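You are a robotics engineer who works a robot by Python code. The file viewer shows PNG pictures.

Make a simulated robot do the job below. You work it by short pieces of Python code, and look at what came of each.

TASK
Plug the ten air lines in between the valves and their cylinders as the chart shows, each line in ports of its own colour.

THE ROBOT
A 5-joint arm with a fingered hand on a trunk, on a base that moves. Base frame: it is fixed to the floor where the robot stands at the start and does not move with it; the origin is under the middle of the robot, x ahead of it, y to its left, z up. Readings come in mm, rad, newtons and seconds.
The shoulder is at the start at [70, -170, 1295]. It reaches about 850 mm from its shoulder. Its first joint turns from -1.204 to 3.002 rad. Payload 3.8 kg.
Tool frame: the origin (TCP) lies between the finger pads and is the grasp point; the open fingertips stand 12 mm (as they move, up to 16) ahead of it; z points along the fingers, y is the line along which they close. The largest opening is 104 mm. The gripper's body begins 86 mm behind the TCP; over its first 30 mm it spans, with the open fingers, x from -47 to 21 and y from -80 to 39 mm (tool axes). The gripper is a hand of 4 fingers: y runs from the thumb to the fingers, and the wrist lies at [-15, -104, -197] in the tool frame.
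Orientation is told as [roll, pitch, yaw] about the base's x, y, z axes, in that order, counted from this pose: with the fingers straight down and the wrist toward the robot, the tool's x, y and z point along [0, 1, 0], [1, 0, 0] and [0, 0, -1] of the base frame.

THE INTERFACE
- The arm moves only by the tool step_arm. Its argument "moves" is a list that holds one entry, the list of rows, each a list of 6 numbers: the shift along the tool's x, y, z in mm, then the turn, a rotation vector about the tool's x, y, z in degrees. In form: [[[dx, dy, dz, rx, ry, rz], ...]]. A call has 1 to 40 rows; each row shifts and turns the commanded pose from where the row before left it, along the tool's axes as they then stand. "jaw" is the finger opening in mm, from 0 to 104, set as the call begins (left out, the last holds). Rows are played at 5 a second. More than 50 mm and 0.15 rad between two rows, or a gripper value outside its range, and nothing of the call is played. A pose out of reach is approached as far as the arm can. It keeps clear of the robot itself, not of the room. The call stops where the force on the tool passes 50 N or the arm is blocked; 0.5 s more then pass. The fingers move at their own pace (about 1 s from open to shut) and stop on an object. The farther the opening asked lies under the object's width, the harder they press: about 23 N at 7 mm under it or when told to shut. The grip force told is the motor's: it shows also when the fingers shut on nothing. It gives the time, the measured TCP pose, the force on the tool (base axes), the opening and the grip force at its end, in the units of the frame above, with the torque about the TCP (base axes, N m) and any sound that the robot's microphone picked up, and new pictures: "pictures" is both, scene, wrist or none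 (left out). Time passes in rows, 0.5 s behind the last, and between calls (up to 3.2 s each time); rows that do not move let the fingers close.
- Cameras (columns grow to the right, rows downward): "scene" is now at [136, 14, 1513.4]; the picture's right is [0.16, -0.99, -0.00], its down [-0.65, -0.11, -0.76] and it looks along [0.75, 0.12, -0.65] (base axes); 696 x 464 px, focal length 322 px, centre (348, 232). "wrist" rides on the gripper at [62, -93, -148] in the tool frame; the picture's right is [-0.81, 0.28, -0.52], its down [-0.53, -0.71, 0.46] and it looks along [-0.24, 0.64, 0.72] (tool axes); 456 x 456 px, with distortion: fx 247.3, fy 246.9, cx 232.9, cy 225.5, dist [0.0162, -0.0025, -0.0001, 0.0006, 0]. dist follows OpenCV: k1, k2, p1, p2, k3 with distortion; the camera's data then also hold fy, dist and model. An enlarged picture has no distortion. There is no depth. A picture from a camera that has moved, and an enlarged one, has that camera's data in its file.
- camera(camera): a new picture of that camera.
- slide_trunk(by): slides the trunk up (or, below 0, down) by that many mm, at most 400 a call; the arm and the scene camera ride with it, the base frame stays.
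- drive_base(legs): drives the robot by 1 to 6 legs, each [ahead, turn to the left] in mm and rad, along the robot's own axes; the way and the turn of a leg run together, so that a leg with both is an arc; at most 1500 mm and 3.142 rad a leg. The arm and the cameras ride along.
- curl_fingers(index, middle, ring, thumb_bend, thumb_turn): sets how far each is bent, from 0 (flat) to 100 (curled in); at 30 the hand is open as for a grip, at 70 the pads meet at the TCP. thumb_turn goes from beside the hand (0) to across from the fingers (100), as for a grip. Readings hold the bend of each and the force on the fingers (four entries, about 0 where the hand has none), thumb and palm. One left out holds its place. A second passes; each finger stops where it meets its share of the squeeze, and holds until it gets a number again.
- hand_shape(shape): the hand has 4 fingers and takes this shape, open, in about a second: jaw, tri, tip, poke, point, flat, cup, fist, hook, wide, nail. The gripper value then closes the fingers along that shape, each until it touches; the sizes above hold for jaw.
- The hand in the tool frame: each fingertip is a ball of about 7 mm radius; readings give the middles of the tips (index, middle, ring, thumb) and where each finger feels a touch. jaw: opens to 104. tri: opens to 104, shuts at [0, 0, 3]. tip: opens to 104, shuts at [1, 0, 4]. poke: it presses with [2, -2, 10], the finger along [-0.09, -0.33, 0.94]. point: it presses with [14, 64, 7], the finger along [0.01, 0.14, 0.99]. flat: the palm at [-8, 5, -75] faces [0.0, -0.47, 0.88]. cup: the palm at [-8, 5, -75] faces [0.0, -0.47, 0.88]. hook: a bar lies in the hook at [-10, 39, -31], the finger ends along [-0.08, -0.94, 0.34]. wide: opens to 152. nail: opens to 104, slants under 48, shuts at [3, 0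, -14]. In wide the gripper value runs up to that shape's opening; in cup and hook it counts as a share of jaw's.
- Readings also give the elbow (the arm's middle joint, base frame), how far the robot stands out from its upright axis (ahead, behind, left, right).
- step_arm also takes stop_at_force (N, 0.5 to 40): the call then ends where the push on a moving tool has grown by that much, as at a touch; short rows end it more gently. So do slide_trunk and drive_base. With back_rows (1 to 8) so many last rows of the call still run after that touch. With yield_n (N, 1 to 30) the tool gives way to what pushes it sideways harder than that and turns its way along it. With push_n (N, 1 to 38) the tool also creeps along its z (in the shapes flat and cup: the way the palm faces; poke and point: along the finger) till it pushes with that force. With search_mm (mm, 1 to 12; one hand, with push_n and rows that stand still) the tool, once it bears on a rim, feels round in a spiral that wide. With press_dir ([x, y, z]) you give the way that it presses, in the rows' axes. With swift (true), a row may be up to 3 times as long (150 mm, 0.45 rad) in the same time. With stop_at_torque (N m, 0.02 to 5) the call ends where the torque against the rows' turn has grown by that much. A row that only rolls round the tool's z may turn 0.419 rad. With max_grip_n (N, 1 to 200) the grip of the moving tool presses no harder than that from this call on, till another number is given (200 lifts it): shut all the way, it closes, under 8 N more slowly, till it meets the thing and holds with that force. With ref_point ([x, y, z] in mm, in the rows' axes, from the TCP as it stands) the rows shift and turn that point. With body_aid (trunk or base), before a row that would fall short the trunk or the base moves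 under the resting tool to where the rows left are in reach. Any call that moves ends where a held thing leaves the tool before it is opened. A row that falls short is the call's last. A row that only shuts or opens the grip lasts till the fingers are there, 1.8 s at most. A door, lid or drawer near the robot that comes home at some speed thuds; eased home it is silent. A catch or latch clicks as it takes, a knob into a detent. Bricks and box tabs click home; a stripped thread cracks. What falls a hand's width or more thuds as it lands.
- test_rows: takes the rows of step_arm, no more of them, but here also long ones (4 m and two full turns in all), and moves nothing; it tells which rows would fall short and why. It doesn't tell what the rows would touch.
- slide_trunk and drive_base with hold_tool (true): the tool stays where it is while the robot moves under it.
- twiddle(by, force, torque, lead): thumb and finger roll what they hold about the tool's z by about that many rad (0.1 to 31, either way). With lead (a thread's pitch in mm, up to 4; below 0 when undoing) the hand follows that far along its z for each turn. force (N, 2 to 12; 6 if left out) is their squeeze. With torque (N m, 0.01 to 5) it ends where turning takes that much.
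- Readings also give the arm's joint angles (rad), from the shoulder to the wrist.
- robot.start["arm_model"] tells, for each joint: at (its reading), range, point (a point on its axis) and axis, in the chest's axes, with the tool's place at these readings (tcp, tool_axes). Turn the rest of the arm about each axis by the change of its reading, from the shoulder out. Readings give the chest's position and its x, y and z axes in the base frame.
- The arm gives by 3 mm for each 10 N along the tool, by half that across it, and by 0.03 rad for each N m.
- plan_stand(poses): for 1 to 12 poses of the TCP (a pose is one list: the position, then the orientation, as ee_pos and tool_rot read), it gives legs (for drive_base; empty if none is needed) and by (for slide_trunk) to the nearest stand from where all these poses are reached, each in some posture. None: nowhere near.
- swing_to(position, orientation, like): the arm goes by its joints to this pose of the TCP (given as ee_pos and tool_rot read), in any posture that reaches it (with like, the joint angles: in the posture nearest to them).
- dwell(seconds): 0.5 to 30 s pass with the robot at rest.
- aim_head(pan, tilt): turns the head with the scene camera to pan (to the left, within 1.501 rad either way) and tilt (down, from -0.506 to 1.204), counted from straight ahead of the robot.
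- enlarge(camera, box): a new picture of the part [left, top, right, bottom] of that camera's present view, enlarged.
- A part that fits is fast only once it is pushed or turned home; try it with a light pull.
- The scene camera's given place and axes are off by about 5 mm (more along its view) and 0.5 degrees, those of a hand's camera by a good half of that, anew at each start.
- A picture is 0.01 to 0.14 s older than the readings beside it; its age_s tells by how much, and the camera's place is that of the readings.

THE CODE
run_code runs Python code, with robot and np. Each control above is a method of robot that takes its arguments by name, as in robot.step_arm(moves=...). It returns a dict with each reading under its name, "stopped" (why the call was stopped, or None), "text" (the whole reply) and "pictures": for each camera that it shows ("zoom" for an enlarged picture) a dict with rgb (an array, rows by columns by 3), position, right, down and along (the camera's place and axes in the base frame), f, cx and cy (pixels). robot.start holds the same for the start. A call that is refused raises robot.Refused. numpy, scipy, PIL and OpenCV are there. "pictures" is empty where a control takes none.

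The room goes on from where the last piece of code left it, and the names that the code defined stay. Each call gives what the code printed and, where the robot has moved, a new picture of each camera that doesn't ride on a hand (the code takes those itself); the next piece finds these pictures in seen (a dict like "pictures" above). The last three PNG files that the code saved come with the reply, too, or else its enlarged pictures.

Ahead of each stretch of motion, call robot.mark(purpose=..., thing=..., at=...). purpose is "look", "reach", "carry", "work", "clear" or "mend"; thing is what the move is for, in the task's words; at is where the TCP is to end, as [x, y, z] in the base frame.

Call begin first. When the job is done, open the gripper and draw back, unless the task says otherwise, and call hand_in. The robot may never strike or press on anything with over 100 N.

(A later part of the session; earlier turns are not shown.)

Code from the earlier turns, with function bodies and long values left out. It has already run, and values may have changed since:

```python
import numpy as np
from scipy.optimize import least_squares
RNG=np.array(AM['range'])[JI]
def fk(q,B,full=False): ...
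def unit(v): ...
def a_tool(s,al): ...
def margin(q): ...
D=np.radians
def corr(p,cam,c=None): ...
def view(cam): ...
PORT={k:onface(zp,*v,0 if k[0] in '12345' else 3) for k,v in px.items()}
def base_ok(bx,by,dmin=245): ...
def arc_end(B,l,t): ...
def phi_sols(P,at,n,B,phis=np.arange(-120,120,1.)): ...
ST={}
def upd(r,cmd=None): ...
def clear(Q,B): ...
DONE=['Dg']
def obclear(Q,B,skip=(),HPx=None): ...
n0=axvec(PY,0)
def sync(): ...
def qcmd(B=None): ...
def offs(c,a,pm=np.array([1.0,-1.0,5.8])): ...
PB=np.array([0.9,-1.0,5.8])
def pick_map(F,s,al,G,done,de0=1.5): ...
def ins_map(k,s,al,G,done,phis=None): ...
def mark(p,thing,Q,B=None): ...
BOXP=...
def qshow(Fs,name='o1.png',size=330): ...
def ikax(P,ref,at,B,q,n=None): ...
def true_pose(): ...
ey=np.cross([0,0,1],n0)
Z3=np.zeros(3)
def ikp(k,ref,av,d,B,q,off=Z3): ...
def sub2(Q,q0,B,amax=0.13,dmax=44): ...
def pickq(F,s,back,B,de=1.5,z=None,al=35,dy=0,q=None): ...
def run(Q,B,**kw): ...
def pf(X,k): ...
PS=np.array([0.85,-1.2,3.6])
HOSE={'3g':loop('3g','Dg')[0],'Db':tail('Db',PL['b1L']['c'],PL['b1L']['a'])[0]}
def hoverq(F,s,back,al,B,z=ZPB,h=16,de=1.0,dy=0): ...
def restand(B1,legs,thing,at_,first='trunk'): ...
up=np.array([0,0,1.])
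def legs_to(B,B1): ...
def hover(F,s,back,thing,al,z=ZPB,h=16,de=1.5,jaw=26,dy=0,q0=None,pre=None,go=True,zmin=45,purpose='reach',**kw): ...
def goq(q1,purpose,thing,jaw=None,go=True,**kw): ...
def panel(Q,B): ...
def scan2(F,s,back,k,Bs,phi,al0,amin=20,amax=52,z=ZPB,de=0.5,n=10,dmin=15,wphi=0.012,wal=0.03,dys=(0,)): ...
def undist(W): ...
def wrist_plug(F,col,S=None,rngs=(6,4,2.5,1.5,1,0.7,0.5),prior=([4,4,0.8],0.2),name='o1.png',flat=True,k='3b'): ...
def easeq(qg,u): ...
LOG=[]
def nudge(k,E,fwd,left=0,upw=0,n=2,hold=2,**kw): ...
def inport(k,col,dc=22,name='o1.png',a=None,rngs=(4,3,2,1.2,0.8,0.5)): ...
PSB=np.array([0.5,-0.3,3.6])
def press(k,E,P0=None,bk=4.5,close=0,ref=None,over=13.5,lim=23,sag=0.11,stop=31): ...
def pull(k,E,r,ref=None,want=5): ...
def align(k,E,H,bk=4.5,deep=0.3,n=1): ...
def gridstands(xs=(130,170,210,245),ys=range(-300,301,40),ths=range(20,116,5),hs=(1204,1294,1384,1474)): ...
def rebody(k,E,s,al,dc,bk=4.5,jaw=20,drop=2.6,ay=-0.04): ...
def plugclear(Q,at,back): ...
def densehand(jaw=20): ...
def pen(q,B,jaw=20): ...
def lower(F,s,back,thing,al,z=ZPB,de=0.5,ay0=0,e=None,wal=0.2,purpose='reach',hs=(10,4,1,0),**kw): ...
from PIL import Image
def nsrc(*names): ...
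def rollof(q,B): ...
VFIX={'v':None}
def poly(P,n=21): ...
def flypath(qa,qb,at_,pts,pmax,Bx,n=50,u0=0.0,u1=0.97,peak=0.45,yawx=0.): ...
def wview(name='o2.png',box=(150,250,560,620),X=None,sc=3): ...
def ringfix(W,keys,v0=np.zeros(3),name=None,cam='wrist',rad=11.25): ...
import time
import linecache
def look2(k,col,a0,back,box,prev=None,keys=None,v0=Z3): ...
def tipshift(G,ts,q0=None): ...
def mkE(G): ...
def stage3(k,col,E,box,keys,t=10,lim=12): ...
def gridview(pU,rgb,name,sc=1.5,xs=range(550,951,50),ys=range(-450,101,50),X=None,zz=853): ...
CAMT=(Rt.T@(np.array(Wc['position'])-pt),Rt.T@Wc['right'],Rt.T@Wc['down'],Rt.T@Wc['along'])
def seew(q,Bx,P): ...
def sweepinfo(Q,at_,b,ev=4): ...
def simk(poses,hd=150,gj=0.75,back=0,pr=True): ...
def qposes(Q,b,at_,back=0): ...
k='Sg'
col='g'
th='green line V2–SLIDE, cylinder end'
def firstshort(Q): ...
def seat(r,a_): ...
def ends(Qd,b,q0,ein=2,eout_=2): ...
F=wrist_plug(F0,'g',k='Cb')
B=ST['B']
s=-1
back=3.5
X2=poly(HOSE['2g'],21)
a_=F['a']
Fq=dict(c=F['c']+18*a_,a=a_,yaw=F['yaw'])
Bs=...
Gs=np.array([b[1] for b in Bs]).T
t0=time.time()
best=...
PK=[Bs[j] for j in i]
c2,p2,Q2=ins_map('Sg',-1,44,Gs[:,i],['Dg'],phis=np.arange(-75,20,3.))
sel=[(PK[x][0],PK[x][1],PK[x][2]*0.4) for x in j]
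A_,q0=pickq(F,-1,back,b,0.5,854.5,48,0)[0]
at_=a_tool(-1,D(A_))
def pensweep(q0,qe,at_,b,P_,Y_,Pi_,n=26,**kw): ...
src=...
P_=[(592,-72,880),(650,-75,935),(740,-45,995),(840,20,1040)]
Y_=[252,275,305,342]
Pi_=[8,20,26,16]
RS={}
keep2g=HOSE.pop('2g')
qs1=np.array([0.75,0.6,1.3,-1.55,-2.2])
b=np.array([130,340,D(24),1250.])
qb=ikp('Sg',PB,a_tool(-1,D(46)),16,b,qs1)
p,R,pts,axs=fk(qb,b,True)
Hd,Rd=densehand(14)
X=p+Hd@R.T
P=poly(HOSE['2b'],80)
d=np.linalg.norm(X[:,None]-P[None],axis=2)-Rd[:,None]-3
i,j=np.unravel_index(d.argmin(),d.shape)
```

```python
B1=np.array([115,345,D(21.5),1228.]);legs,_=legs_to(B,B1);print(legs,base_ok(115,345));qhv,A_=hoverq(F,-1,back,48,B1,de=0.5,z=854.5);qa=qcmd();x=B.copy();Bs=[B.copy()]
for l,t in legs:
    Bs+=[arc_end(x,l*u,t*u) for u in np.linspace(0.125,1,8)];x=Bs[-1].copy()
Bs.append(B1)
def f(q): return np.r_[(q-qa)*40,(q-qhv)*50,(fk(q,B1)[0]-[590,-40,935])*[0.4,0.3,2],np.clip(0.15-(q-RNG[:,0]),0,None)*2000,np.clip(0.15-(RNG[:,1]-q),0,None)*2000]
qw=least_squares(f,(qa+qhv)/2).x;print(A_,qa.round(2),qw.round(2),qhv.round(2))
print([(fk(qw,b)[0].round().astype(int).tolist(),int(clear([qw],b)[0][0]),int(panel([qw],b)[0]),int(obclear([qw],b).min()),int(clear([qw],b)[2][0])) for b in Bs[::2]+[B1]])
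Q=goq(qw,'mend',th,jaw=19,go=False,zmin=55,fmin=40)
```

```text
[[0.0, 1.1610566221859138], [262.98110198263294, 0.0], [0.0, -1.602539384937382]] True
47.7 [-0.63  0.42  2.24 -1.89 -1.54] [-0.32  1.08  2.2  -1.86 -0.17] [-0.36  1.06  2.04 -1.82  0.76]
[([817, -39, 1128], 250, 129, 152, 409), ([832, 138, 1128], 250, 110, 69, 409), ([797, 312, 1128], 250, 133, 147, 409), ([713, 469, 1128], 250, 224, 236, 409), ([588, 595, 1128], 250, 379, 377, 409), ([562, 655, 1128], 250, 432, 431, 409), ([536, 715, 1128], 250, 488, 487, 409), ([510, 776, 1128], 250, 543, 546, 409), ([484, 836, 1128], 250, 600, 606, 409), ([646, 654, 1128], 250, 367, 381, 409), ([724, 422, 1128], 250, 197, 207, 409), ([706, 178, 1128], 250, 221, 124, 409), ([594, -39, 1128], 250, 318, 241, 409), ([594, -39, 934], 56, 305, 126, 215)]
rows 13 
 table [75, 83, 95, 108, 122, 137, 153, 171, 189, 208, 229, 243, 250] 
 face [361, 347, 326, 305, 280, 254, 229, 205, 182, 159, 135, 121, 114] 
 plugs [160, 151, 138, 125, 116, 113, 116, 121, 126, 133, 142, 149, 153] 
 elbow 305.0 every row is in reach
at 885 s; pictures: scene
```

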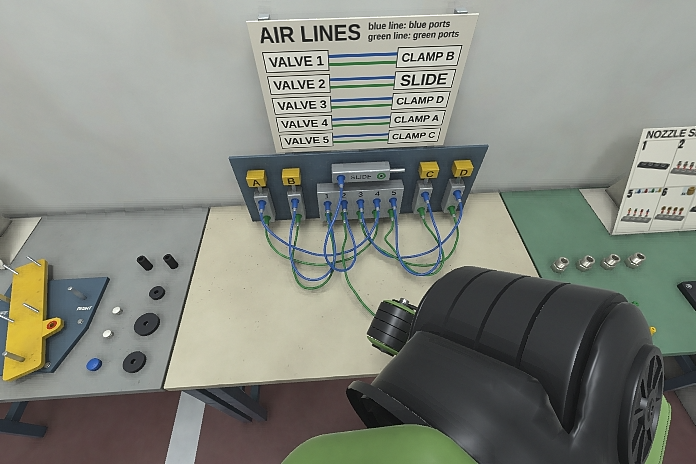

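```python
Q=goq(qw,'mend',th,jaw=19,zmin=55,fmin=40)
if not ST['r']['stopped']:
    r=restand(B1,legs,th,F['c'],first='base');B=ST['B']
    W=true_pose();U=undist(W);pU=corr(U,'wrist');gridview(pU,U['rgb'],'o2.png',xs=range(500,951,50),ys=range(-300,201,50),X=np.array([F['c']]))
    print([(dy,[(float(a_),round(float(margin(q_)),2)) for a_,q_ in pickq(F,-1,back,B,0.5,854.5,48,dy)]) for dy in (-2,0,2)])
```

```text
rows 13 
 table [75, 83, 95, 108, 122, 137, 153, 171, 189, 208, 229, 243, 250] 
 face [361, 347, 326, 305, 280, 254, 229, 205, 182, 159, 135, 121, 114] 
 plugs [160, 151, 138, 125, 116, 113, 116, 121, 126, 133, 142, 149, 153] 
 elbow 305.0 every row is in reach
  t 888.1 F [-0.1  0.2 -0.3] w 15.9 g 0.1 stop None heard None
  t 897.0 F [ 0.1 -0.1 -0.2] w 15.9 g 0.1 stop None heard None
  t 899.8 F [ 0.1 -0.6  0.3] w 15.9 g 0.2 stop None heard None
   sync: meas-cmd [-0.3  0.4 -0. ] [ 3.  2. -0.]
[117.5 345.5] 21.6 1230.9
[(-2, [(47.4, 0.22)]), (0, [(47.7, 0.25)]), (2, [(48.0, 0.28)])]
at 900 s; pictures: scene, o2.png
```

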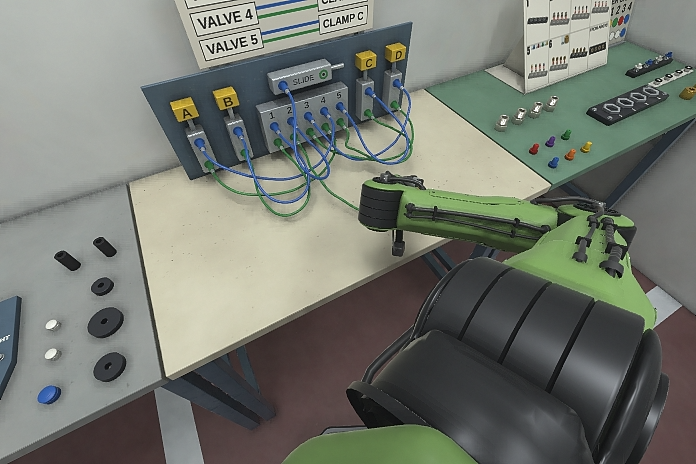

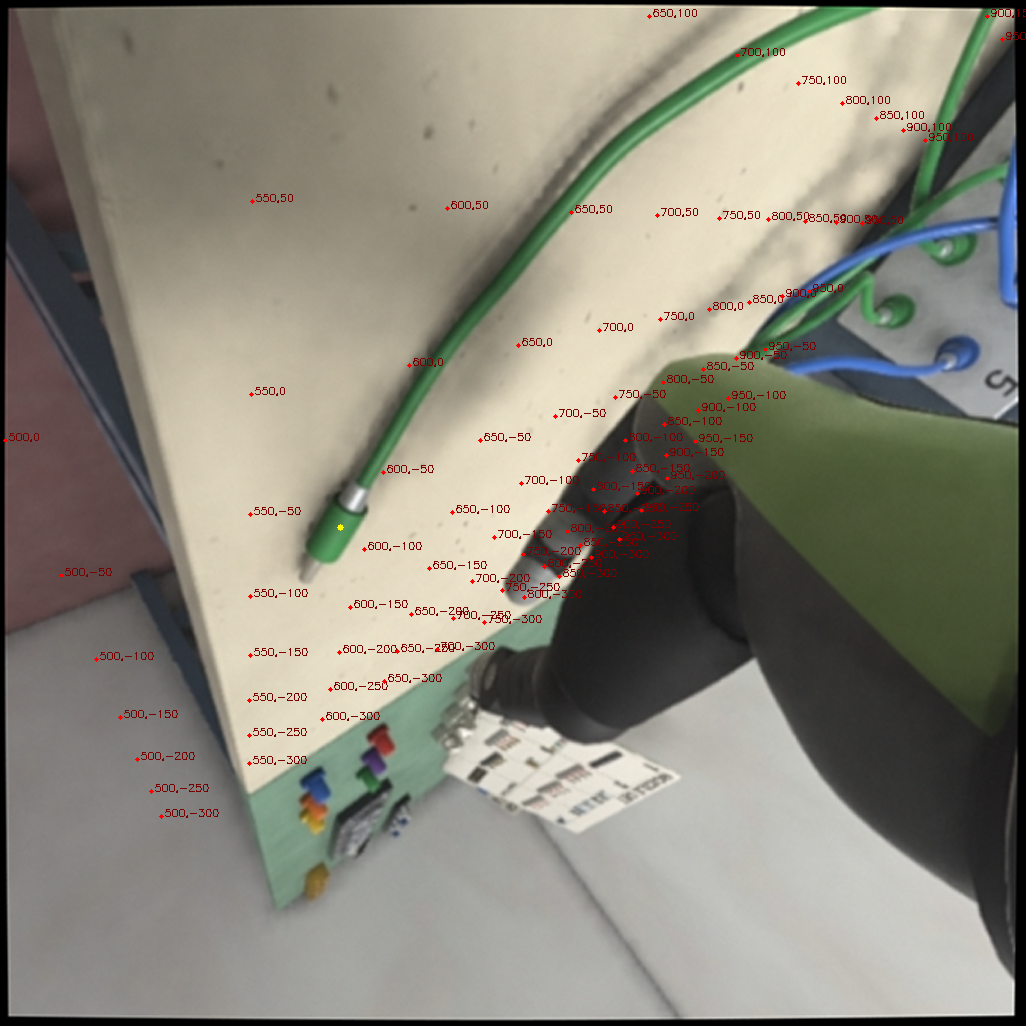

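```python
Fh=wrist_plug(F,'g',k='5b',name='o3.png')
robot.mark(purpose='mend',thing='fallen green plug of line V2–SLIDE',at=Fh['c'].round().tolist())
Q=hover(Fh,s,back,'fallen green plug of line V2–SLIDE',48,z=854.5,h=16,de=0.5,jaw=19,dy=0,purpose='mend')
F=wrist_plug(Fh,'g',k='5b')
```

```text
portfix [0. 0. 0.] []
c [580.5 -69.3 857.4] yaw -110.7 pit 0.0 n [136] med [0.11] moved [-1.7  0.1  0.1] e [-0.5  2.1 -0.4]
alpha 47.8 q [-0.39  1.05  2.01 -1.76  0.8 ] at grasp (281, 108) face [315.]
rows 9 
 table [55, 54, 52, 49, 43, 36, 28, 21, 12] 
 face [304, 304, 305, 307, 310, 312, 313, 314, 315] 
 plugs [124, 121, 118, 115, 113, 111, 109, 109, 108] 
 elbow 217.0 every row is in reach
  t 902.1 F [-0.2  0.3 -0.4] w 15.9 g 0.0 stop None heard None
   portfix [0. 0. 0.] []
c [582.1 -72.1 857.2] yaw -109.6 pit -0.0 n [80] med [0.08] moved [ 1.6 -2.8 -0.2] e [0.7 3.4 0.4]
at 902 s; pictures: scene, o3.png, w.png, o1.png
```

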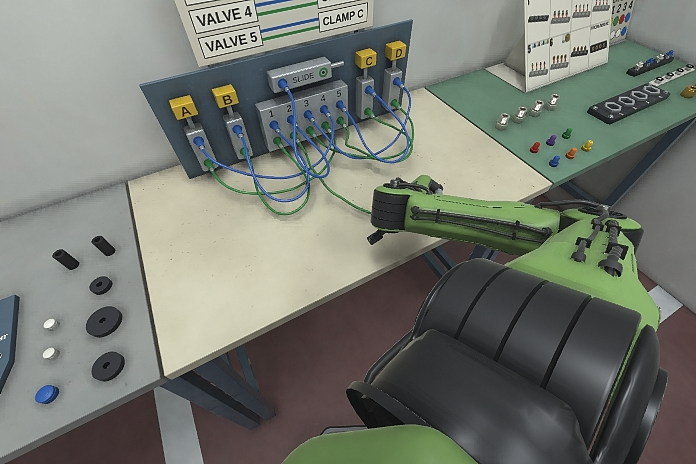

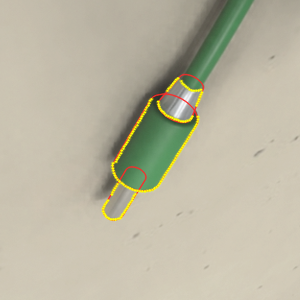

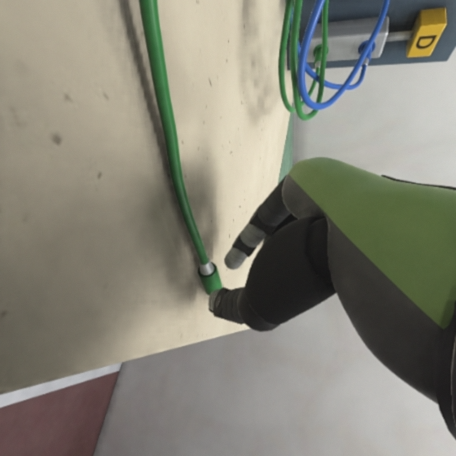

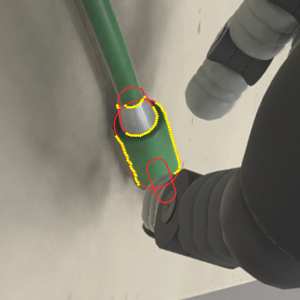

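```python
print(ST['r']['fingertips']);cam=np.array(corr(view('wrist'),'wrist')['position']);d_=unit((F['c']-cam)*[1,1,0])
F2=dict(F);F2['c']=F['c']-1.5*d_;e=F['e']*0.8
qg,A=lower(F2,s,back,'fallen green plug of line V2–SLIDE',48,z=854.4,e=e,de=0.5,ay0=0,wal=0.5,jaw=22.5,purpose='mend')
print(qg.round(2),margin(qg));F3=wrist_plug(F2,'g',k='5b',rngs=(3,2,1.5,1,0.7,0.5),prior=([3,3,0.8],0.05));print(offs(ST['R'].T@(F3['c']-ST['p']),ST['R'].T@F3['a']),ST['r']['finger forces'])
```

```text
[[-0.3, 15.4, 3.6], [-8.6, -3.4, -46.8], [-25.3, -6.8, -54.7], [0.0, -18.5, 4.3]]
  t 903.6 F [-0.3 -0.7  6.4] w 22.3 g 0.0 stop None heard None
tip centres above table [6.3 7.4] F [-0.3 -0.7  6.4] [5.7, 0.0, 0.1, 0.0, 0.5, 0.0]
alpha 49.0 flat 49 ay -0.6 tips (along, side) [(-3.4, 19.6), (-3.4, -17.5)] touch [[3.2, 19.4, 12.5], None, None, [2.7, -22.9, 11.8]] [0.0, 18.3, 3.9] [-0.6, -18.8, 3.1]
[-0.42  1.07  2.02 -1.75  0.8 ] 0.2609011458031181
   portfix [0. 0. 0.] []
c [581.7 -67.9 857.1] yaw -110.4 pit -0.0 n [67] med [0.05] moved [-0.2  2.7 -0.1] e [0.4 1.6 0.6]
alpha 49.0 out -2.5 along 0.0 y -1.4 [5.7, 0.0, 0.1, 0.0, 0.5, 0.0]
at 904 s; pictures: scene, w.png, o1.png
```

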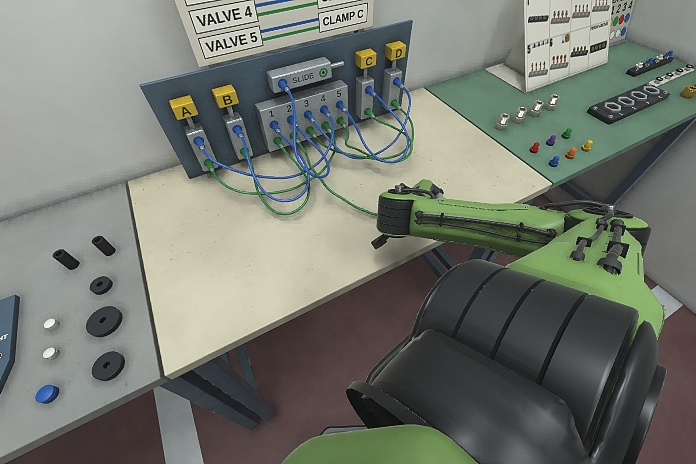

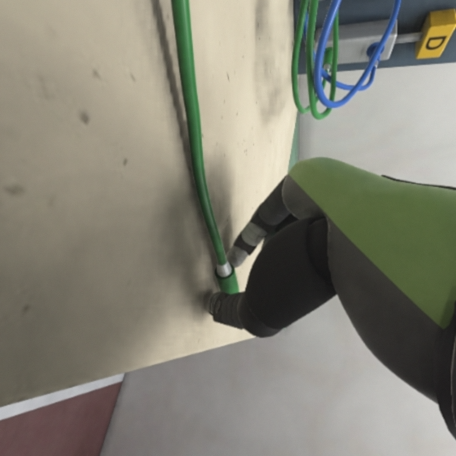

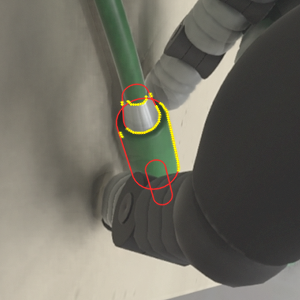

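```python
back=2.0;at_=a_tool(-1,D(A));keep2g=HOSE.pop('2g');qc=easeq(qg,0.9);e=np.array([0,1.5,-0.3]);atp=a_tool(-1,D(47))
qe=ikp('Sg',PB+back*atp,atp,41,B,ikp('Sg',PB,atp,35,B,qs1),-e);Q,cost=pensweep(qc,qe,at_,B,P_,Y_,Pi_);Qc=ends(Q,B,qc)
print(round(cost),len(Qc),firstshort(Qc),rollof(qe,B),'table',clear(Qc,B)[0].round()[:6],'panel',panel(Qc,B).round()[-5:],[pen(q,B,14) for q in Qc[-4:]],'plug',plugclear(Qc,at_,back));Xs,o=simk(qposes(Q[::2],B,at_,back),165,back=back);HOSE['2g']=keep2g
print([(kk,seew(qe,B,PORT[kk])) for kk in PORT if 0<seew(qe,B,PORT[kk])[0]<456 and 0<seew(qe,B,PORT[kk])[1]<456])
print('tip',[pf(fk(q,B)[0]+fk(q,B)[1]@(PB+(31+back)*at_)+e,'Sg').round().astype(int).tolist() for q in Qc[-5:]])
```

```text
214 18 (None, 'every row is in reach') -75.3 table [ 7. 20. 38. 56. 71. 83.] panel [91. 71. 51. 41. 35.] [{}, {}, {}, {}] plug [159, 150, 135, 118, 101, 85, 73, 68, 71, 77, 85, 90, 86, 84, 84, 80, 77, 76]
    pivot [-1, -2, -2, -2, -3, -3, -3, -3, -2, -2, -2, -1, -1]
    roll  [0, 0, 0, 0, 0, 0, -1, -1, -1, -1, -1, -1, -1]
    rigid [-2, -3, -3, -3, -3, -3, -3, -3, -3, -3, -3, -4, -5]
    twist [3, 0, 0, 2, 6, 12, 19, 27, 33, 37, 40, 42, 43]
[('Bg', (446, 175, 273)), ('1b', (377, 212, 252)), ('1g', (362, 185, 285)), ('2b', (330, 217, 259)), ('2g', (320, 190, 292)), ('3b', (286, 222, 265)), ('3g', (281, 195, 298)), ('4b', (243, 226, 272)), ('4g', (243, 199, 305)), ('5b', (203, 230, 278)), ('5g', (207, 203, 311)), ('Cb', (126, 249, 279)), ('Cg', (142, 211, 324)), ('Db', (56, 256, 292)), ('Dg', (80, 219, 337)), ('Sb', (369, 299, 192)), ('Sg', (237, 307, 207))]
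tip [[77, -35, 2], [51, -22, 3], [28, -10, 2], [15, -4, 1], [10, -1, 0]]
at 904 s; pictures: scene
```

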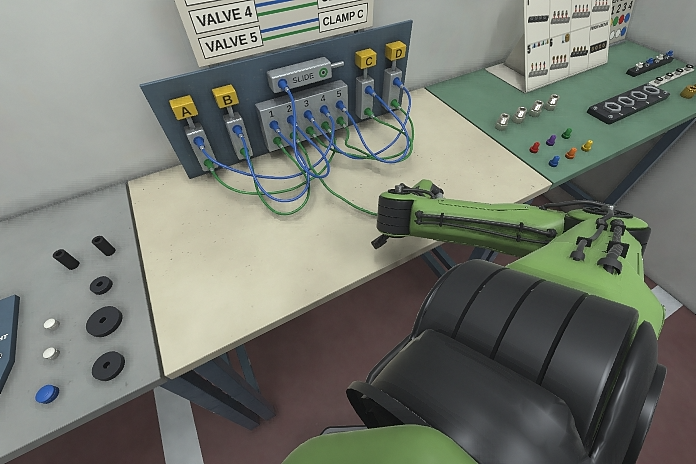

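```python
KEYS=['Sg','5b','Cb','4b'];LOG.clear();mark('carry',th,Qc)
r=run(np.array([qc]),B,jaw=0,max_grip_n=12);s0=seat(r,at_)
if not r['stopped'] and r['fingertips'][0][1]-r['fingertips'][3][1]>=18:
    r=run(np.r_[[qc],Qc],B,max_grip_n=12);s1=seat(r,at_)
    if not r['stopped']:
        G=look2(k,col,at_,back,BOXP,None,KEYS,Z3)
        if G['n']>45 and np.linalg.norm(G['lat'])<12 and G['aw']@n0>np.cos(D(12)):
            robot.mark(purpose='work',thing='feed the plug into port '+k,at=(PORT[k]-28*n0).round().tolist())
            r=run(tipshift(G,[(-6,G['lat'][0]*0.2,G['lat'][1]*0.2),(-3.8,0,0)]),B);s2=seat(r,at_);G=look2(k,col,G['a'],back,BOXP,(G['c'],G['a']),KEYS,G['v'])
        qshow(LOG,'o1.png');v=G['v'];W=true_pose();ringfix(W,KEYS,v,name='o3.png');pW8=wview(box=(0,0,684,684),sc=1,name='o2.png')
```

```text
t 904.3 F [-0.1  0.2  0.3] w 9.7 g 7.2 stop None heard None
   seat by touch [0.5 0.9] [1.1, 11.2, 5.6] [0.0, -15.1, 4.2] [1.3, 0.1, 0.0, 0.1, 1.1, 0.0]
  t 908.7 F [-0.7  0.4  0.2] w 11.6 g 12.1 stop None heard None
   seat by touch [-1.   2.1] [1.2, 10.4, 4.7] [-0.3, -13.0, 1.6] [9.8, 0.0, 0.0, 0.0, 9.6, 0.1]
  look n 70/73 ports 0 sh 2.4 tip depth -8.9 off [ 0.3 -1.9] dir -1.1 -0.4 | alpha 48.3 out 0.9 along 3.7 y -0.2 ay -0
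   ringfix [-0.8  0.4  0.1] [0.2 0.1 0.1] [('Sg', 22), ('5b', 22), ('Cb', 41), ('4b', 28)]
   TRUE tip depth -8.2 off [-0.2 -2. ] dir -1.1 -0.4
  t 909.5 F [-0.6  0.9 -0.2] w 11.6 g 11.6 stop None heard None
   seat by touch [-0.7  1.9] [1.2, 10.4, 4.7] [-0.3, -13.0, 1.6] [9.8, 0.0, 0.0, 0.0, 9.5, 0.1]
  look n 73/74 ports 0 sh 2.4 tip depth -5.2 off [-0.6  1.8] dir -1.5 0.0 | alpha 48.5 out 1.0 along 3.7 y -0.2 ay -0
   ringfix [-0.6 -0.1  0.7] [0.2 0.1 0.2] [('Sg', 6), ('5b', 22), ('Cb', 42), ('4b', 37)]
   TRUE tip depth -4.6 off [-0.6  1.2] dir -1.5 0.0
   ringfix [-0.6 -0.1  0.7] [0.2 0.1 0.2] [('Sg', 6), ('5b', 22), ('Cb', 42), ('4b', 36)]
at 910 s; pictures: scene, o1.png, o3.png, o2.png
```

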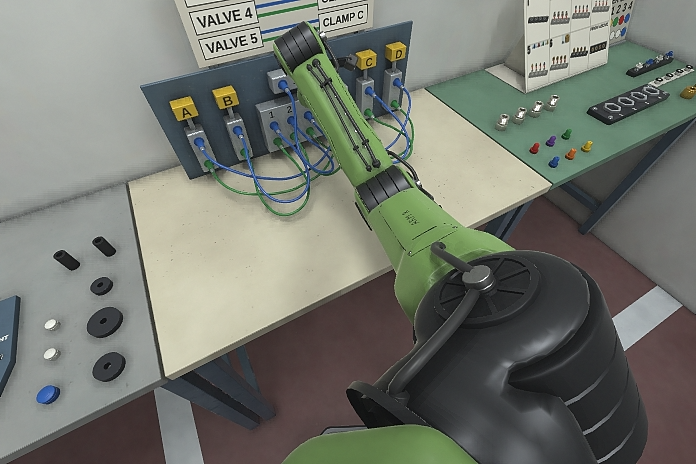

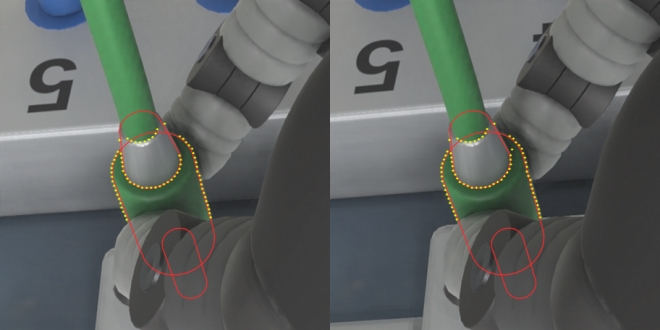

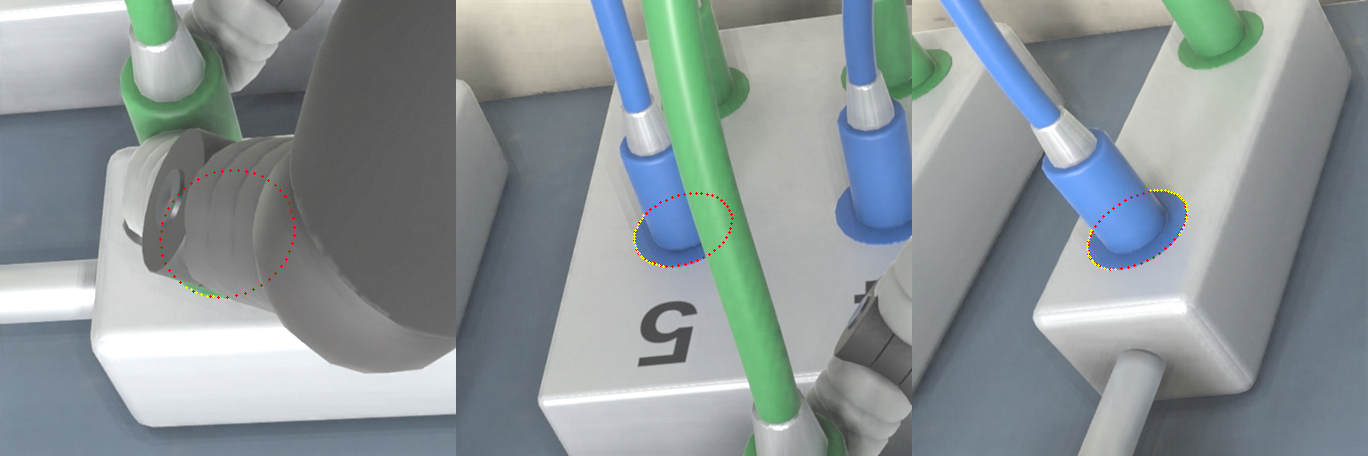

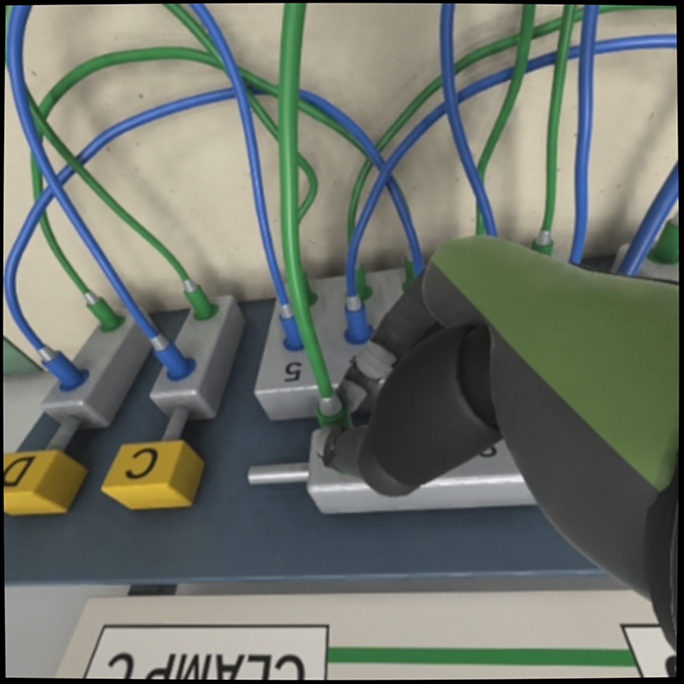

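```python
LOG.clear();G=look2(k,col,G['a'],3.5,BOXP,(G['c'],G['a']),KEYS,G['v'])
if G['n']>50 and np.linalg.norm(G['lat'])<6:
    Q=tipshift(G,[(-3.0,0,-0.2),(-1,0,-0.3),(1.5,0,-0.3),(4.5,0,-0.3)]);r=run(Q,B,stop_at_force=3.5);seat(r,G['a'])
    if r['stopped']: sync()
    G=look2(k,col,G['a'],3.5,BOXP,(G['c'],G['a']),KEYS,G['v'])
    if G['n']>45 and G['dep']>2.5 and np.linalg.norm(G['lat'])<2.5 and not r['stopped']:
        E=mkE(G);print(E['bk'],E['o'].round(1),pf(G['p']+G['R']@E['Pp'],k).round(1));r=stage3(k,col,E,BOXP,KEYS,t=10.5,lim=12);G=E['G'];seat(r,G['a'])
qshow(LOG,'o1.png')
```

```text
look n 72/75 ports 0 sh 2.2 tip depth -5.1 off [-0.6  1.8] dir -1.4 0.0 | alpha 48.5 out 1.0 along 3.8 y -0.2 ay -0
   ringfix [-0.6 -0.1  0.7] [0.2 0.1 0.2] [('Sg', 6), ('5b', 22), ('Cb', 42), ('4b', 36)]
   TRUE tip depth -4.5 off [-0.5  1.1] dir -1.4 0.0
  t 910.9 F [-1.   0.  -0.7] w 11.1 g 11.8 stop None heard None
   seat by touch [-1.3  0.9] [2.6, 9.5, 4.0] [1.3, -13.4, 2.2] [10.2, 0.0, 0.0, 0.1, 9.1, 0.0]
  look n 68/74 ports 0 sh 1.4 tip depth 2.4 off [-1.9  0.7] dir -2.0 -1.8 | alpha 49.3 out 1.6 along 2.9 y -0.5 ay 1
   ringfix [-0.3 -1.3  0.6] [0.2 0.1 0.2] [('Sg', 0), ('5b', 22), ('Cb', 42), ('4b', 41)]
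   TRUE tip depth 3.1 off [-0.9 -0.3] dir -2.0 -1.8
4.509951382731875 [-0.1 -2.1  2.3] [32.4  0.4  0.8]
  t 912.7 F [-3.1  0.7 -0.2] w 11.0 g 12.0 stop None heard None
  look n 70/77 ports 0 sh 0.5 tip depth 7.2 off [-0.6 -0.8] dir -0.1 -3.1 | alpha 48.0 out 2.1 along 1.4 y -0.8 ay 3
   ringfix [0.6 0.  0.7] [0.2 0.1 0.2] [('Sg', 0), ('5b', 21), ('Cb', 43), ('4b', 43)]
   TRUE tip depth 6.6 off [-0.6 -1.5] dir -0.1 -3.1
   pinch [27.4  0.1  0.2] [10.8, 0.0, 0.0, 0.0, 9.6, 0.0] axial 3.1 side(left,up) 0.9 -0.2 | moment at hole (left,up) 14 -21 | as side force on the tool 0.6 0.4
   seat by touch [0.7 0.2] [1.6, 8.7, 3.6] [1.3, -14.0, 3.1] [10.8, 0.0, 0.0, 0.0, 9.6, 0.0]
at 913 s; pictures: scene, o1.png
```

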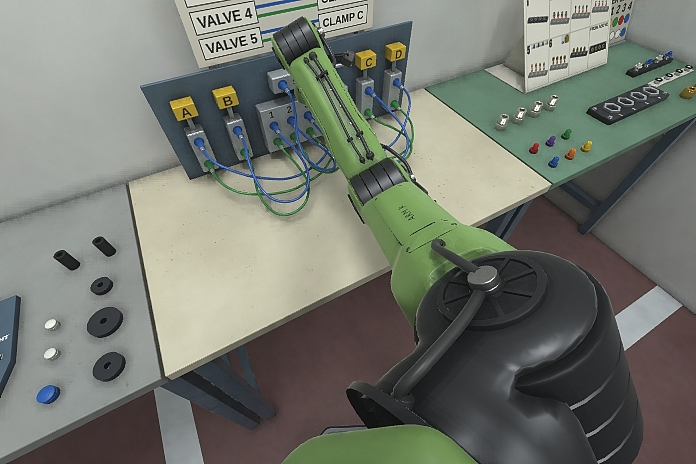

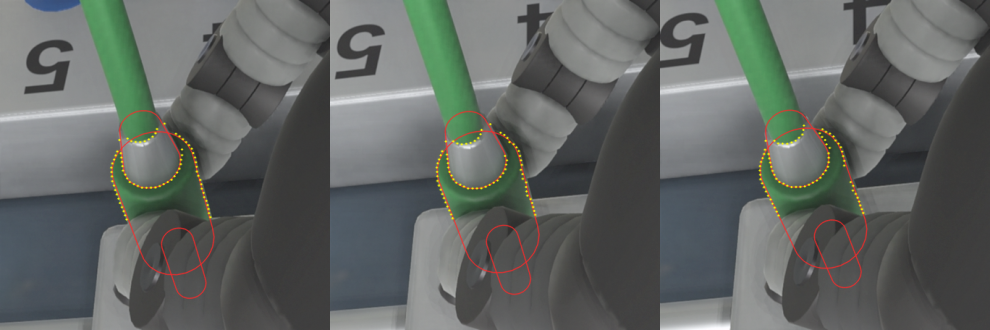

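```python
LOG.clear();VFIX['v']=G['v'].copy();r=nudge(k,E,2.6,-0.2,-0.7,n=2,hold=0);seat(r,G['a']);G=look2(k,col,G['a'],2.5,BOXP,(G['c'],G['a']),KEYS,G['v']);VFIX['v']=None
if G['n']>45 and G['dep']>7.3 and not r['stopped']:
    dc=31-G['dep'];q1=ikp(k,PSB,E['av'],dc+4.5,B,E['q'],E['o']-0.8*up);print(pen(q1,B,19),rollof(q1,B))
    r=rebody(k,E,-1,np.degrees(np.arcsin(E['av'][2])),dc,drop=0.8,ay=E['av'][1],jaw=20)
    G=look2(k,col,E['av'],3.5,BOXP,None,KEYS,G['v']);VFIX['v']=G['v'].copy();H=inport(k,col,dc,a=unit(n0+0.04*up),rngs=(2,1.5,1.2,0.8,0.5),name='o2.png');VFIX['v']=None;print(r['finger forces'],r['fingertips'])
qshow(LOG,'o1.png')
```

```text
t 913.5 F [-3.2  0.3 -1.1] w 11.0 g 12.2 stop None heard None
   pinch [27.   2.2  1.2] [10.7, 0.0, 0.0, 0.1, 9.6, 0.0] axial 3.2 side(left,up) 0.5 -1.1 | moment at hole (left,up) -52 60 | as side force on the tool -1.8 -1.6
   seat by touch [0.9 1.2] [1.6, 8.7, 3.6] [1.3, -14.0, 3.1] [10.7, 0.0, 0.0, 0.1, 9.6, 0.0]
  look n 69/77 ports 0 sh 0.6 tip depth 7.1 off [-1.6 -0.2] dir -0.1 -3.4 | alpha 48.1 out 2.0 along 1.0 y -1.1 ay 3
   ringfix [-1.7 -1.2  1.4] [0.2 0.1 0.2] [('Sg', 2), ('5b', 21), ('Cb', 43), ('4b', 42)]
   TRUE tip depth 8.8 off [-0.5 -1.5] dir -0.1 -3.4
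{} -73.8
    [13. 16. 18.] (22, 11)
  t 915.1 F [-0.4 -0.6 -0.1] w 20.9 g 0.0 stop None heard None
  look n 83/88 ports 0 sh 0.5 tip depth 8.4 off [-0.6  0.4] dir 0.7 0.4 | alpha 46.2 out -0.1 along 3.3 y 0.5 ay -0
   ringfix [ 0.  -0.4  0.8] [0.2 0.1 0.2] [('Sg', 7), ('5b', 22), ('Cb', 42), ('4b', 41)]
   TRUE tip depth 8.4 off [-0.2 -0.4] dir 0.7 0.4
n [97] centre [23.2 -0.5 -0.2] tip [-7.8  0.   0.1] dir 0.9 0.6 last shift 0.0 pinch [27.5  0.6  0.5] e [-0.5  3.3 -1.1]
[0.0, 0.0, 0.1, 0.1, 0.0, 0.0] [[0.4, 16.6, 3.6], [-8.8, -3.5, -48.3], [-24.7, -6.5, -55.5], [0.1, -18.8, 3.2]]
at 915 s; pictures: scene, o2.png, o1.png
```

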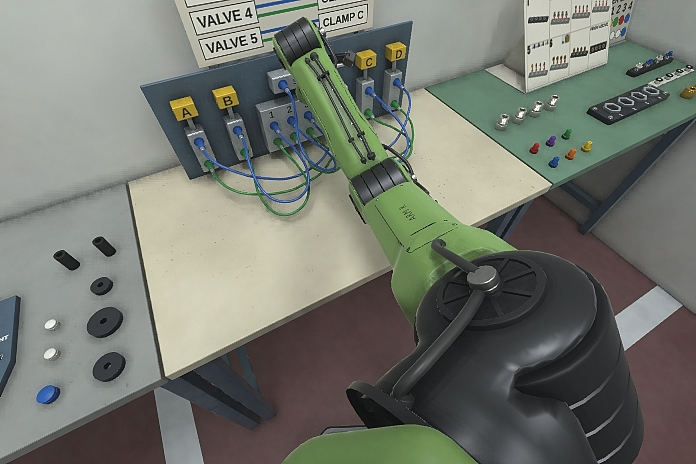

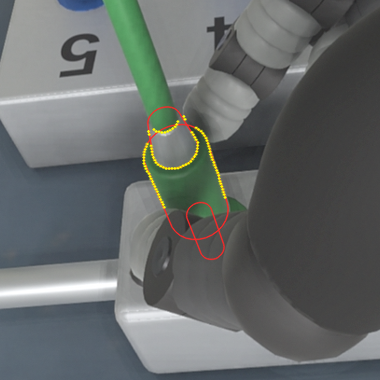

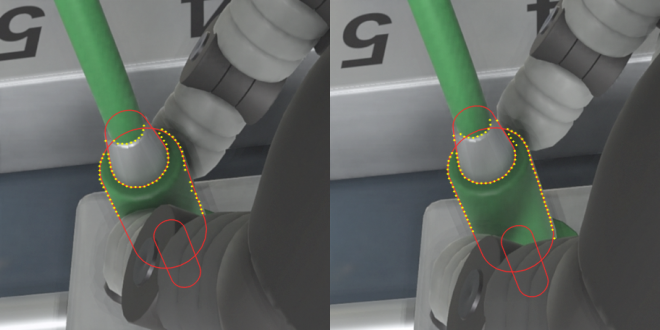

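```python
VFIX['v']=G['v'].copy();P0=align(k,E,H,bk=4.5,deep=0.8);print(P0.round(1))
r=press(k,E,P0,bk=4.5,close=3,sag=0.03,over=14);VFIX['v']=None;print(r.get('heard'));seat(r,E['av'])
LOG.clear();G=look2(k,col,E['av'],2,BOXP,None,KEYS,G['v'])
if r.get('heard') and 'snap' in str(r.get('heard')):
    r=pull(k,E,r,want=6);print(DONE,r['finger forces']);G=look2(k,col,G['a'],2,BOXP,(G['c'],G['a']),KEYS,G['v'])
qshow(LOG,'o1.png')
```

```text
t 915.6 F [ 1.1 -1.1 -0.5] w 21.0 g 0.0 stop None heard None
[27.7 -0.5 -0.3]
  t 919.0 F [-15.9  -1.   -2.4] w 9.9 g 22.9 stop None heard snap
   pinch [19.1 -0.5 -0.2] [26.7, 0.0, 0.1, 0.0, 23.3, 0.0] margin 0.57 axial 15.9 side(left,up) -0.0 -2.4 | moment at hole (left,up) 21 45 | as side force on the tool -1.8 0.8
snap
   seat by touch [-1.4 -0.5] [1.1, 11.3, 3.9] [1.3, -12.5, 2.0] [26.7, 0.0, 0.1, 0.0, 23.3, 0.0]
  look n 62/65 ports 0 sh 0.7 tip depth 16.9 off [-0.5 -1.1] dir -0.8 -1.4 | alpha 47.5 out -2.3 along 3.5 y 0.9 ay 1
   ringfix [-1.5  0.3  0.1] [0.2 0.1 0.2] [('Sg', 2), ('5b', 26), ('Cb', 43), ('4b', 45)]
   TRUE tip depth 18.4 off [-0.9 -1.2] dir -0.8 -1.4
  t 920.1 F [ 4.4 -0.2 -0.3] w 9.5 g 22.9 stop None heard None
['Dg', '3g', 'Db', 'Ag', '4g', '3b', '4b', 'Bg', 'Ab', '1g', '1b', 'Bb', '2g', '2b', 'Sb', '5g', '5b', 'Cg', 'Cb', 'Sg'] [21.6, 0.0, 0.0, 0.0, 21.6, 0.0]
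  look n 52/55 ports 0 sh 1.2 tip depth 20.0 off [-1.6 -1.7] dir -0.6 -1.3 | alpha 48.0 out -2.4 along 6.2 y 1.0 ay 1
   ringfix [ 1.  -0.8  0.1] [0.2 0.1 0.2] [('Sg', 2), ('5b', 26), ('Cb', 43), ('4b', 45)]
   TRUE tip depth 19.0 off [-0.8 -1.8] dir -0.6 -1.3
at 920 s; pictures: scene, o1.png
```

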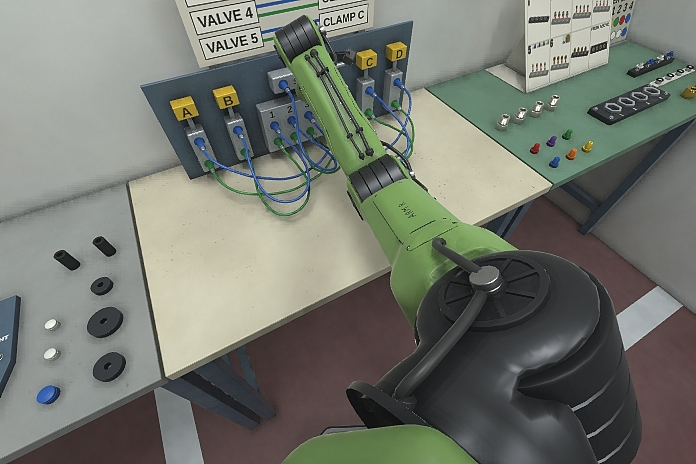

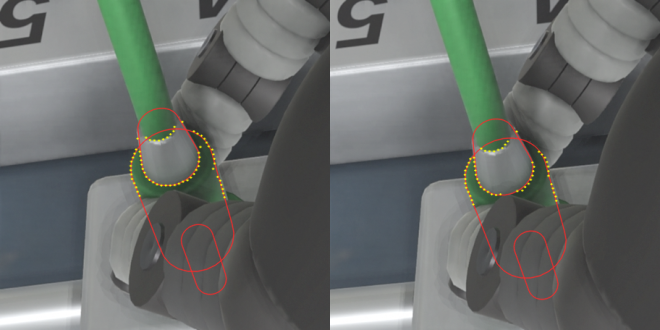

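```python
HOSE['2g']=poly([(914,154,907),(872,152,899),(825,160,897),(775,150,900),(745,115,925),(750,75,975),(795,55,1020),(850,52,1042),(890,54,1048),(920,56,1048)],21)
Hd,Rd=densehand(24);Ph=np.concatenate([poly(P,90) for kk,P in HOSE.items() if kk in ('2g','2b','4b','3b','5b','1b')]);Rh=np.full(len(Ph),3.)
Pl=np.array([PORT[kk]-d*n0 for kk in ('Sg','Sb','3b','4b','2b','5b','1b') for d in (3,7,11,15,19,23,27,31,35)]);Rl=np.tile([7.2,7.2,7.2,7.2,7.2,7,5,4.5,4],7);PO=np.r_[Ph,Pl];RO=np.r_[Rh,Rl]
def dist(q):
    p,R=fk(q,B);X=p+Hd@R.T;return (np.linalg.norm(X[:,None]-PO[None],axis=2)-RO[None]).min(1)-Rd
q0=qcmd();qw=least_squares(lambda q:np.r_[(q-q0)*40,(fk(q,B)[0]-[640,-40,1080])*1.0,np.clip(0.2-(q-RNG[:,0]),0,None)*2000,np.clip(0.2-(RNG[:,1]-q),0,None)*2000],q0).x;print(q0.round(2),qw.round(2),fk(qw,B)[0].round(),dist(q0).min().round(1),len(Hd))
p0,R0=fk(q0,B);qx=ikax(p0+R0@PS-14*n0+14*ey+16*up,PS,a_tool(-1,D(55)),B,q0);qy=ikax(p0+R0@PS-40*n0+14*ey+55*up,PS,a_tool(-1,D(55)),B,qx)
n=12;Qi=np.array([q0+(qx-q0)*u for u in (0.25,0.5,0.75,1)]+[qx+(qy-qx)*u for u in (0.33,0.66,1)]+[qy+(qw-qy)*u for u in (0.15,0.35,0.55,0.78)]);want=np.array([2.5,3,4,6,8,12,16,22,28,30,30.]);sp=np.array([0.25,0.35,0.45,0.55,0.7,0.9,1.2,1.5,1.8,2,2,2.])
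def F_(x):
    Qx=np.r_[[q0],x.reshape(-1,5),[qw]];V=np.diff(Qx,axis=0)/sp[:,None];Pp_=np.diff(np.array([fk(q,B)[0] for q in Qx]),axis=0)/sp[:,None]
    return np.r_[np.concatenate([np.clip(w-np.sort(dist(q))[:6],0,None)*5 for q,w in zip(Qx[1:-1],want)]),np.clip(np.minimum(want*1.5+4,45)-panel(Qx[1:-1],B),0,None)*5,(V*40).ravel(),(np.diff(V,axis=0)*80).ravel(),(Pp_*0.25).ravel(),(np.diff(Pp_,axis=0)*0.3).ravel()]
t0=time.time();s_=least_squares(F_,Qi.ravel(),max_nfev=25);Qx=np.r_[s_.x.reshape(-1,5),[qw]];Qx=sub2(Qx,q0,B,amax=0.148,dmax=49);print(time.time()-t0,len(Qx),firstshort(Qx))
for q in Qx: print(pf(fk(q,B)[0]+fk(q,B)[1]@PS-E['o'],k).round(),rollof(q,B),dist(q).min().round(1),pen(q,B,24),panel([q],B).round())
```

```text
[ 0.87  0.57  1.2  -1.48 -2.3 ] [-0.25  1.27  2.22 -1.81 -1.55] [ 683.  -37. 1064.] 0.9 72
46.74765872955322 13 (None, 'every row is in reach')
[28.  2.  2.] -74.0 2.3 {'2g': 9, 'pl': 3} [18.]
[32.  6.  4.] -74.7 3.5 {'2b': 11, '2g': 7, 'pl': 4} [21.]
[37. 11.  8.] -75.7 4.0 {'2b': 9, '2g': 5, 'pl': 5} [27.]
[44. 16. 15.] -77.2 5.9 {'2b': 11, '2g': 5, 'pl': 9} [34.]
[52. 18. 24.] -79.4 8.0 {'2g': 7} [45.]
[64. 14. 36.] -82.7 12.0 {} [58.]
[83.  2. 46.] -87.1 16.0 {} [78.]
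[111. -19.  47.] -88.3 22.0 {} [106.]
[150. -42.  43.] -84.1 32.0 {} [144.]
[173. -54.  38.] -82.3 34.2 {} [166.]
[195. -61.  35.] -80.4 41.9 {} [187.]
[238. -72.  27.] -77.1 64.3 {} [228.]
[277. -77.  16.] -74.3 90.6 {} [265.]
at 920 s; pictures: scene
```

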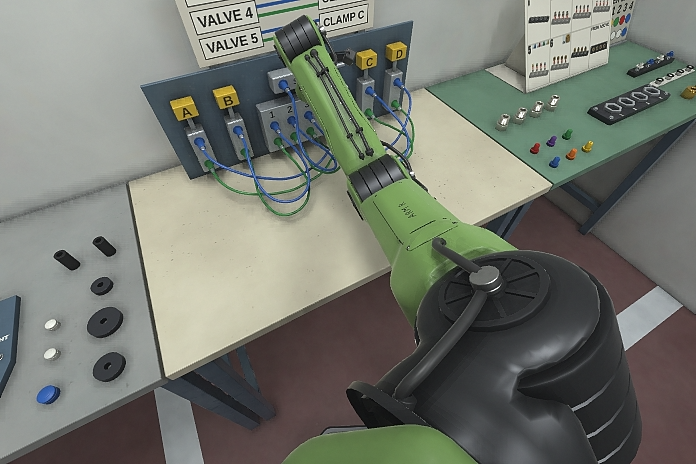

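```python
qz=least_squares(lambda q:np.r_[(q-qw)*40,(fk(q,B)[0]-[590,-110,1060])*1.0,np.clip(0.15-(q-RNG[:,0]),0,None)*2000,np.clip(0.15-(RNG[:,1]-q),0,None)*2000],qw).x
Ql=np.r_[[q0],Qx,sub2([qw+(qz-qw)*u for u in (0.4,0.72,0.92,1)],qw,B,amax=0.148,dmax=49)];print(len(Ql),firstshort(Ql),fk(qz,B)[0].round(),clear(Ql,B)[2].min())
if firstshort(Ql)[0] is None:
    robot.mark(purpose='clear',thing='green line V2–SLIDE',at=fk(qz,B)[0].round().tolist());r=run(Ql,B,jaw=26);print(r['finger forces'],r['fingertips'])
    S=view('scene');zs=robot.enlarge(camera='scene',box=[140,20,440,220])['pictures']['zoom'];Image.fromarray(zs['rgb']).resize((1392,928),Image.LANCZOS).save('o1.png')
    v=np.zeros(3);pW8=wview(box=(0,0,684,684),sc=1,name='o2.png')
```

```text
18 (None, 'every row is in reach') [ 631. -112. 1031.] 187.8851129873692
  t 923.8 F [-0.2  0.1  0.1] w 24.6 g 0.0 stop None heard None
[0.0, 0.0, 0.0, 0.0, 0.0, 0.0] [[-0.4, 20.1, 3.2], [-8.0, -3.7, -46.6], [-24.4, -6.8, -55.5], [0.5, -20.5, 3.5]]
at 924 s; pictures: scene, o1.png, o2.png
```

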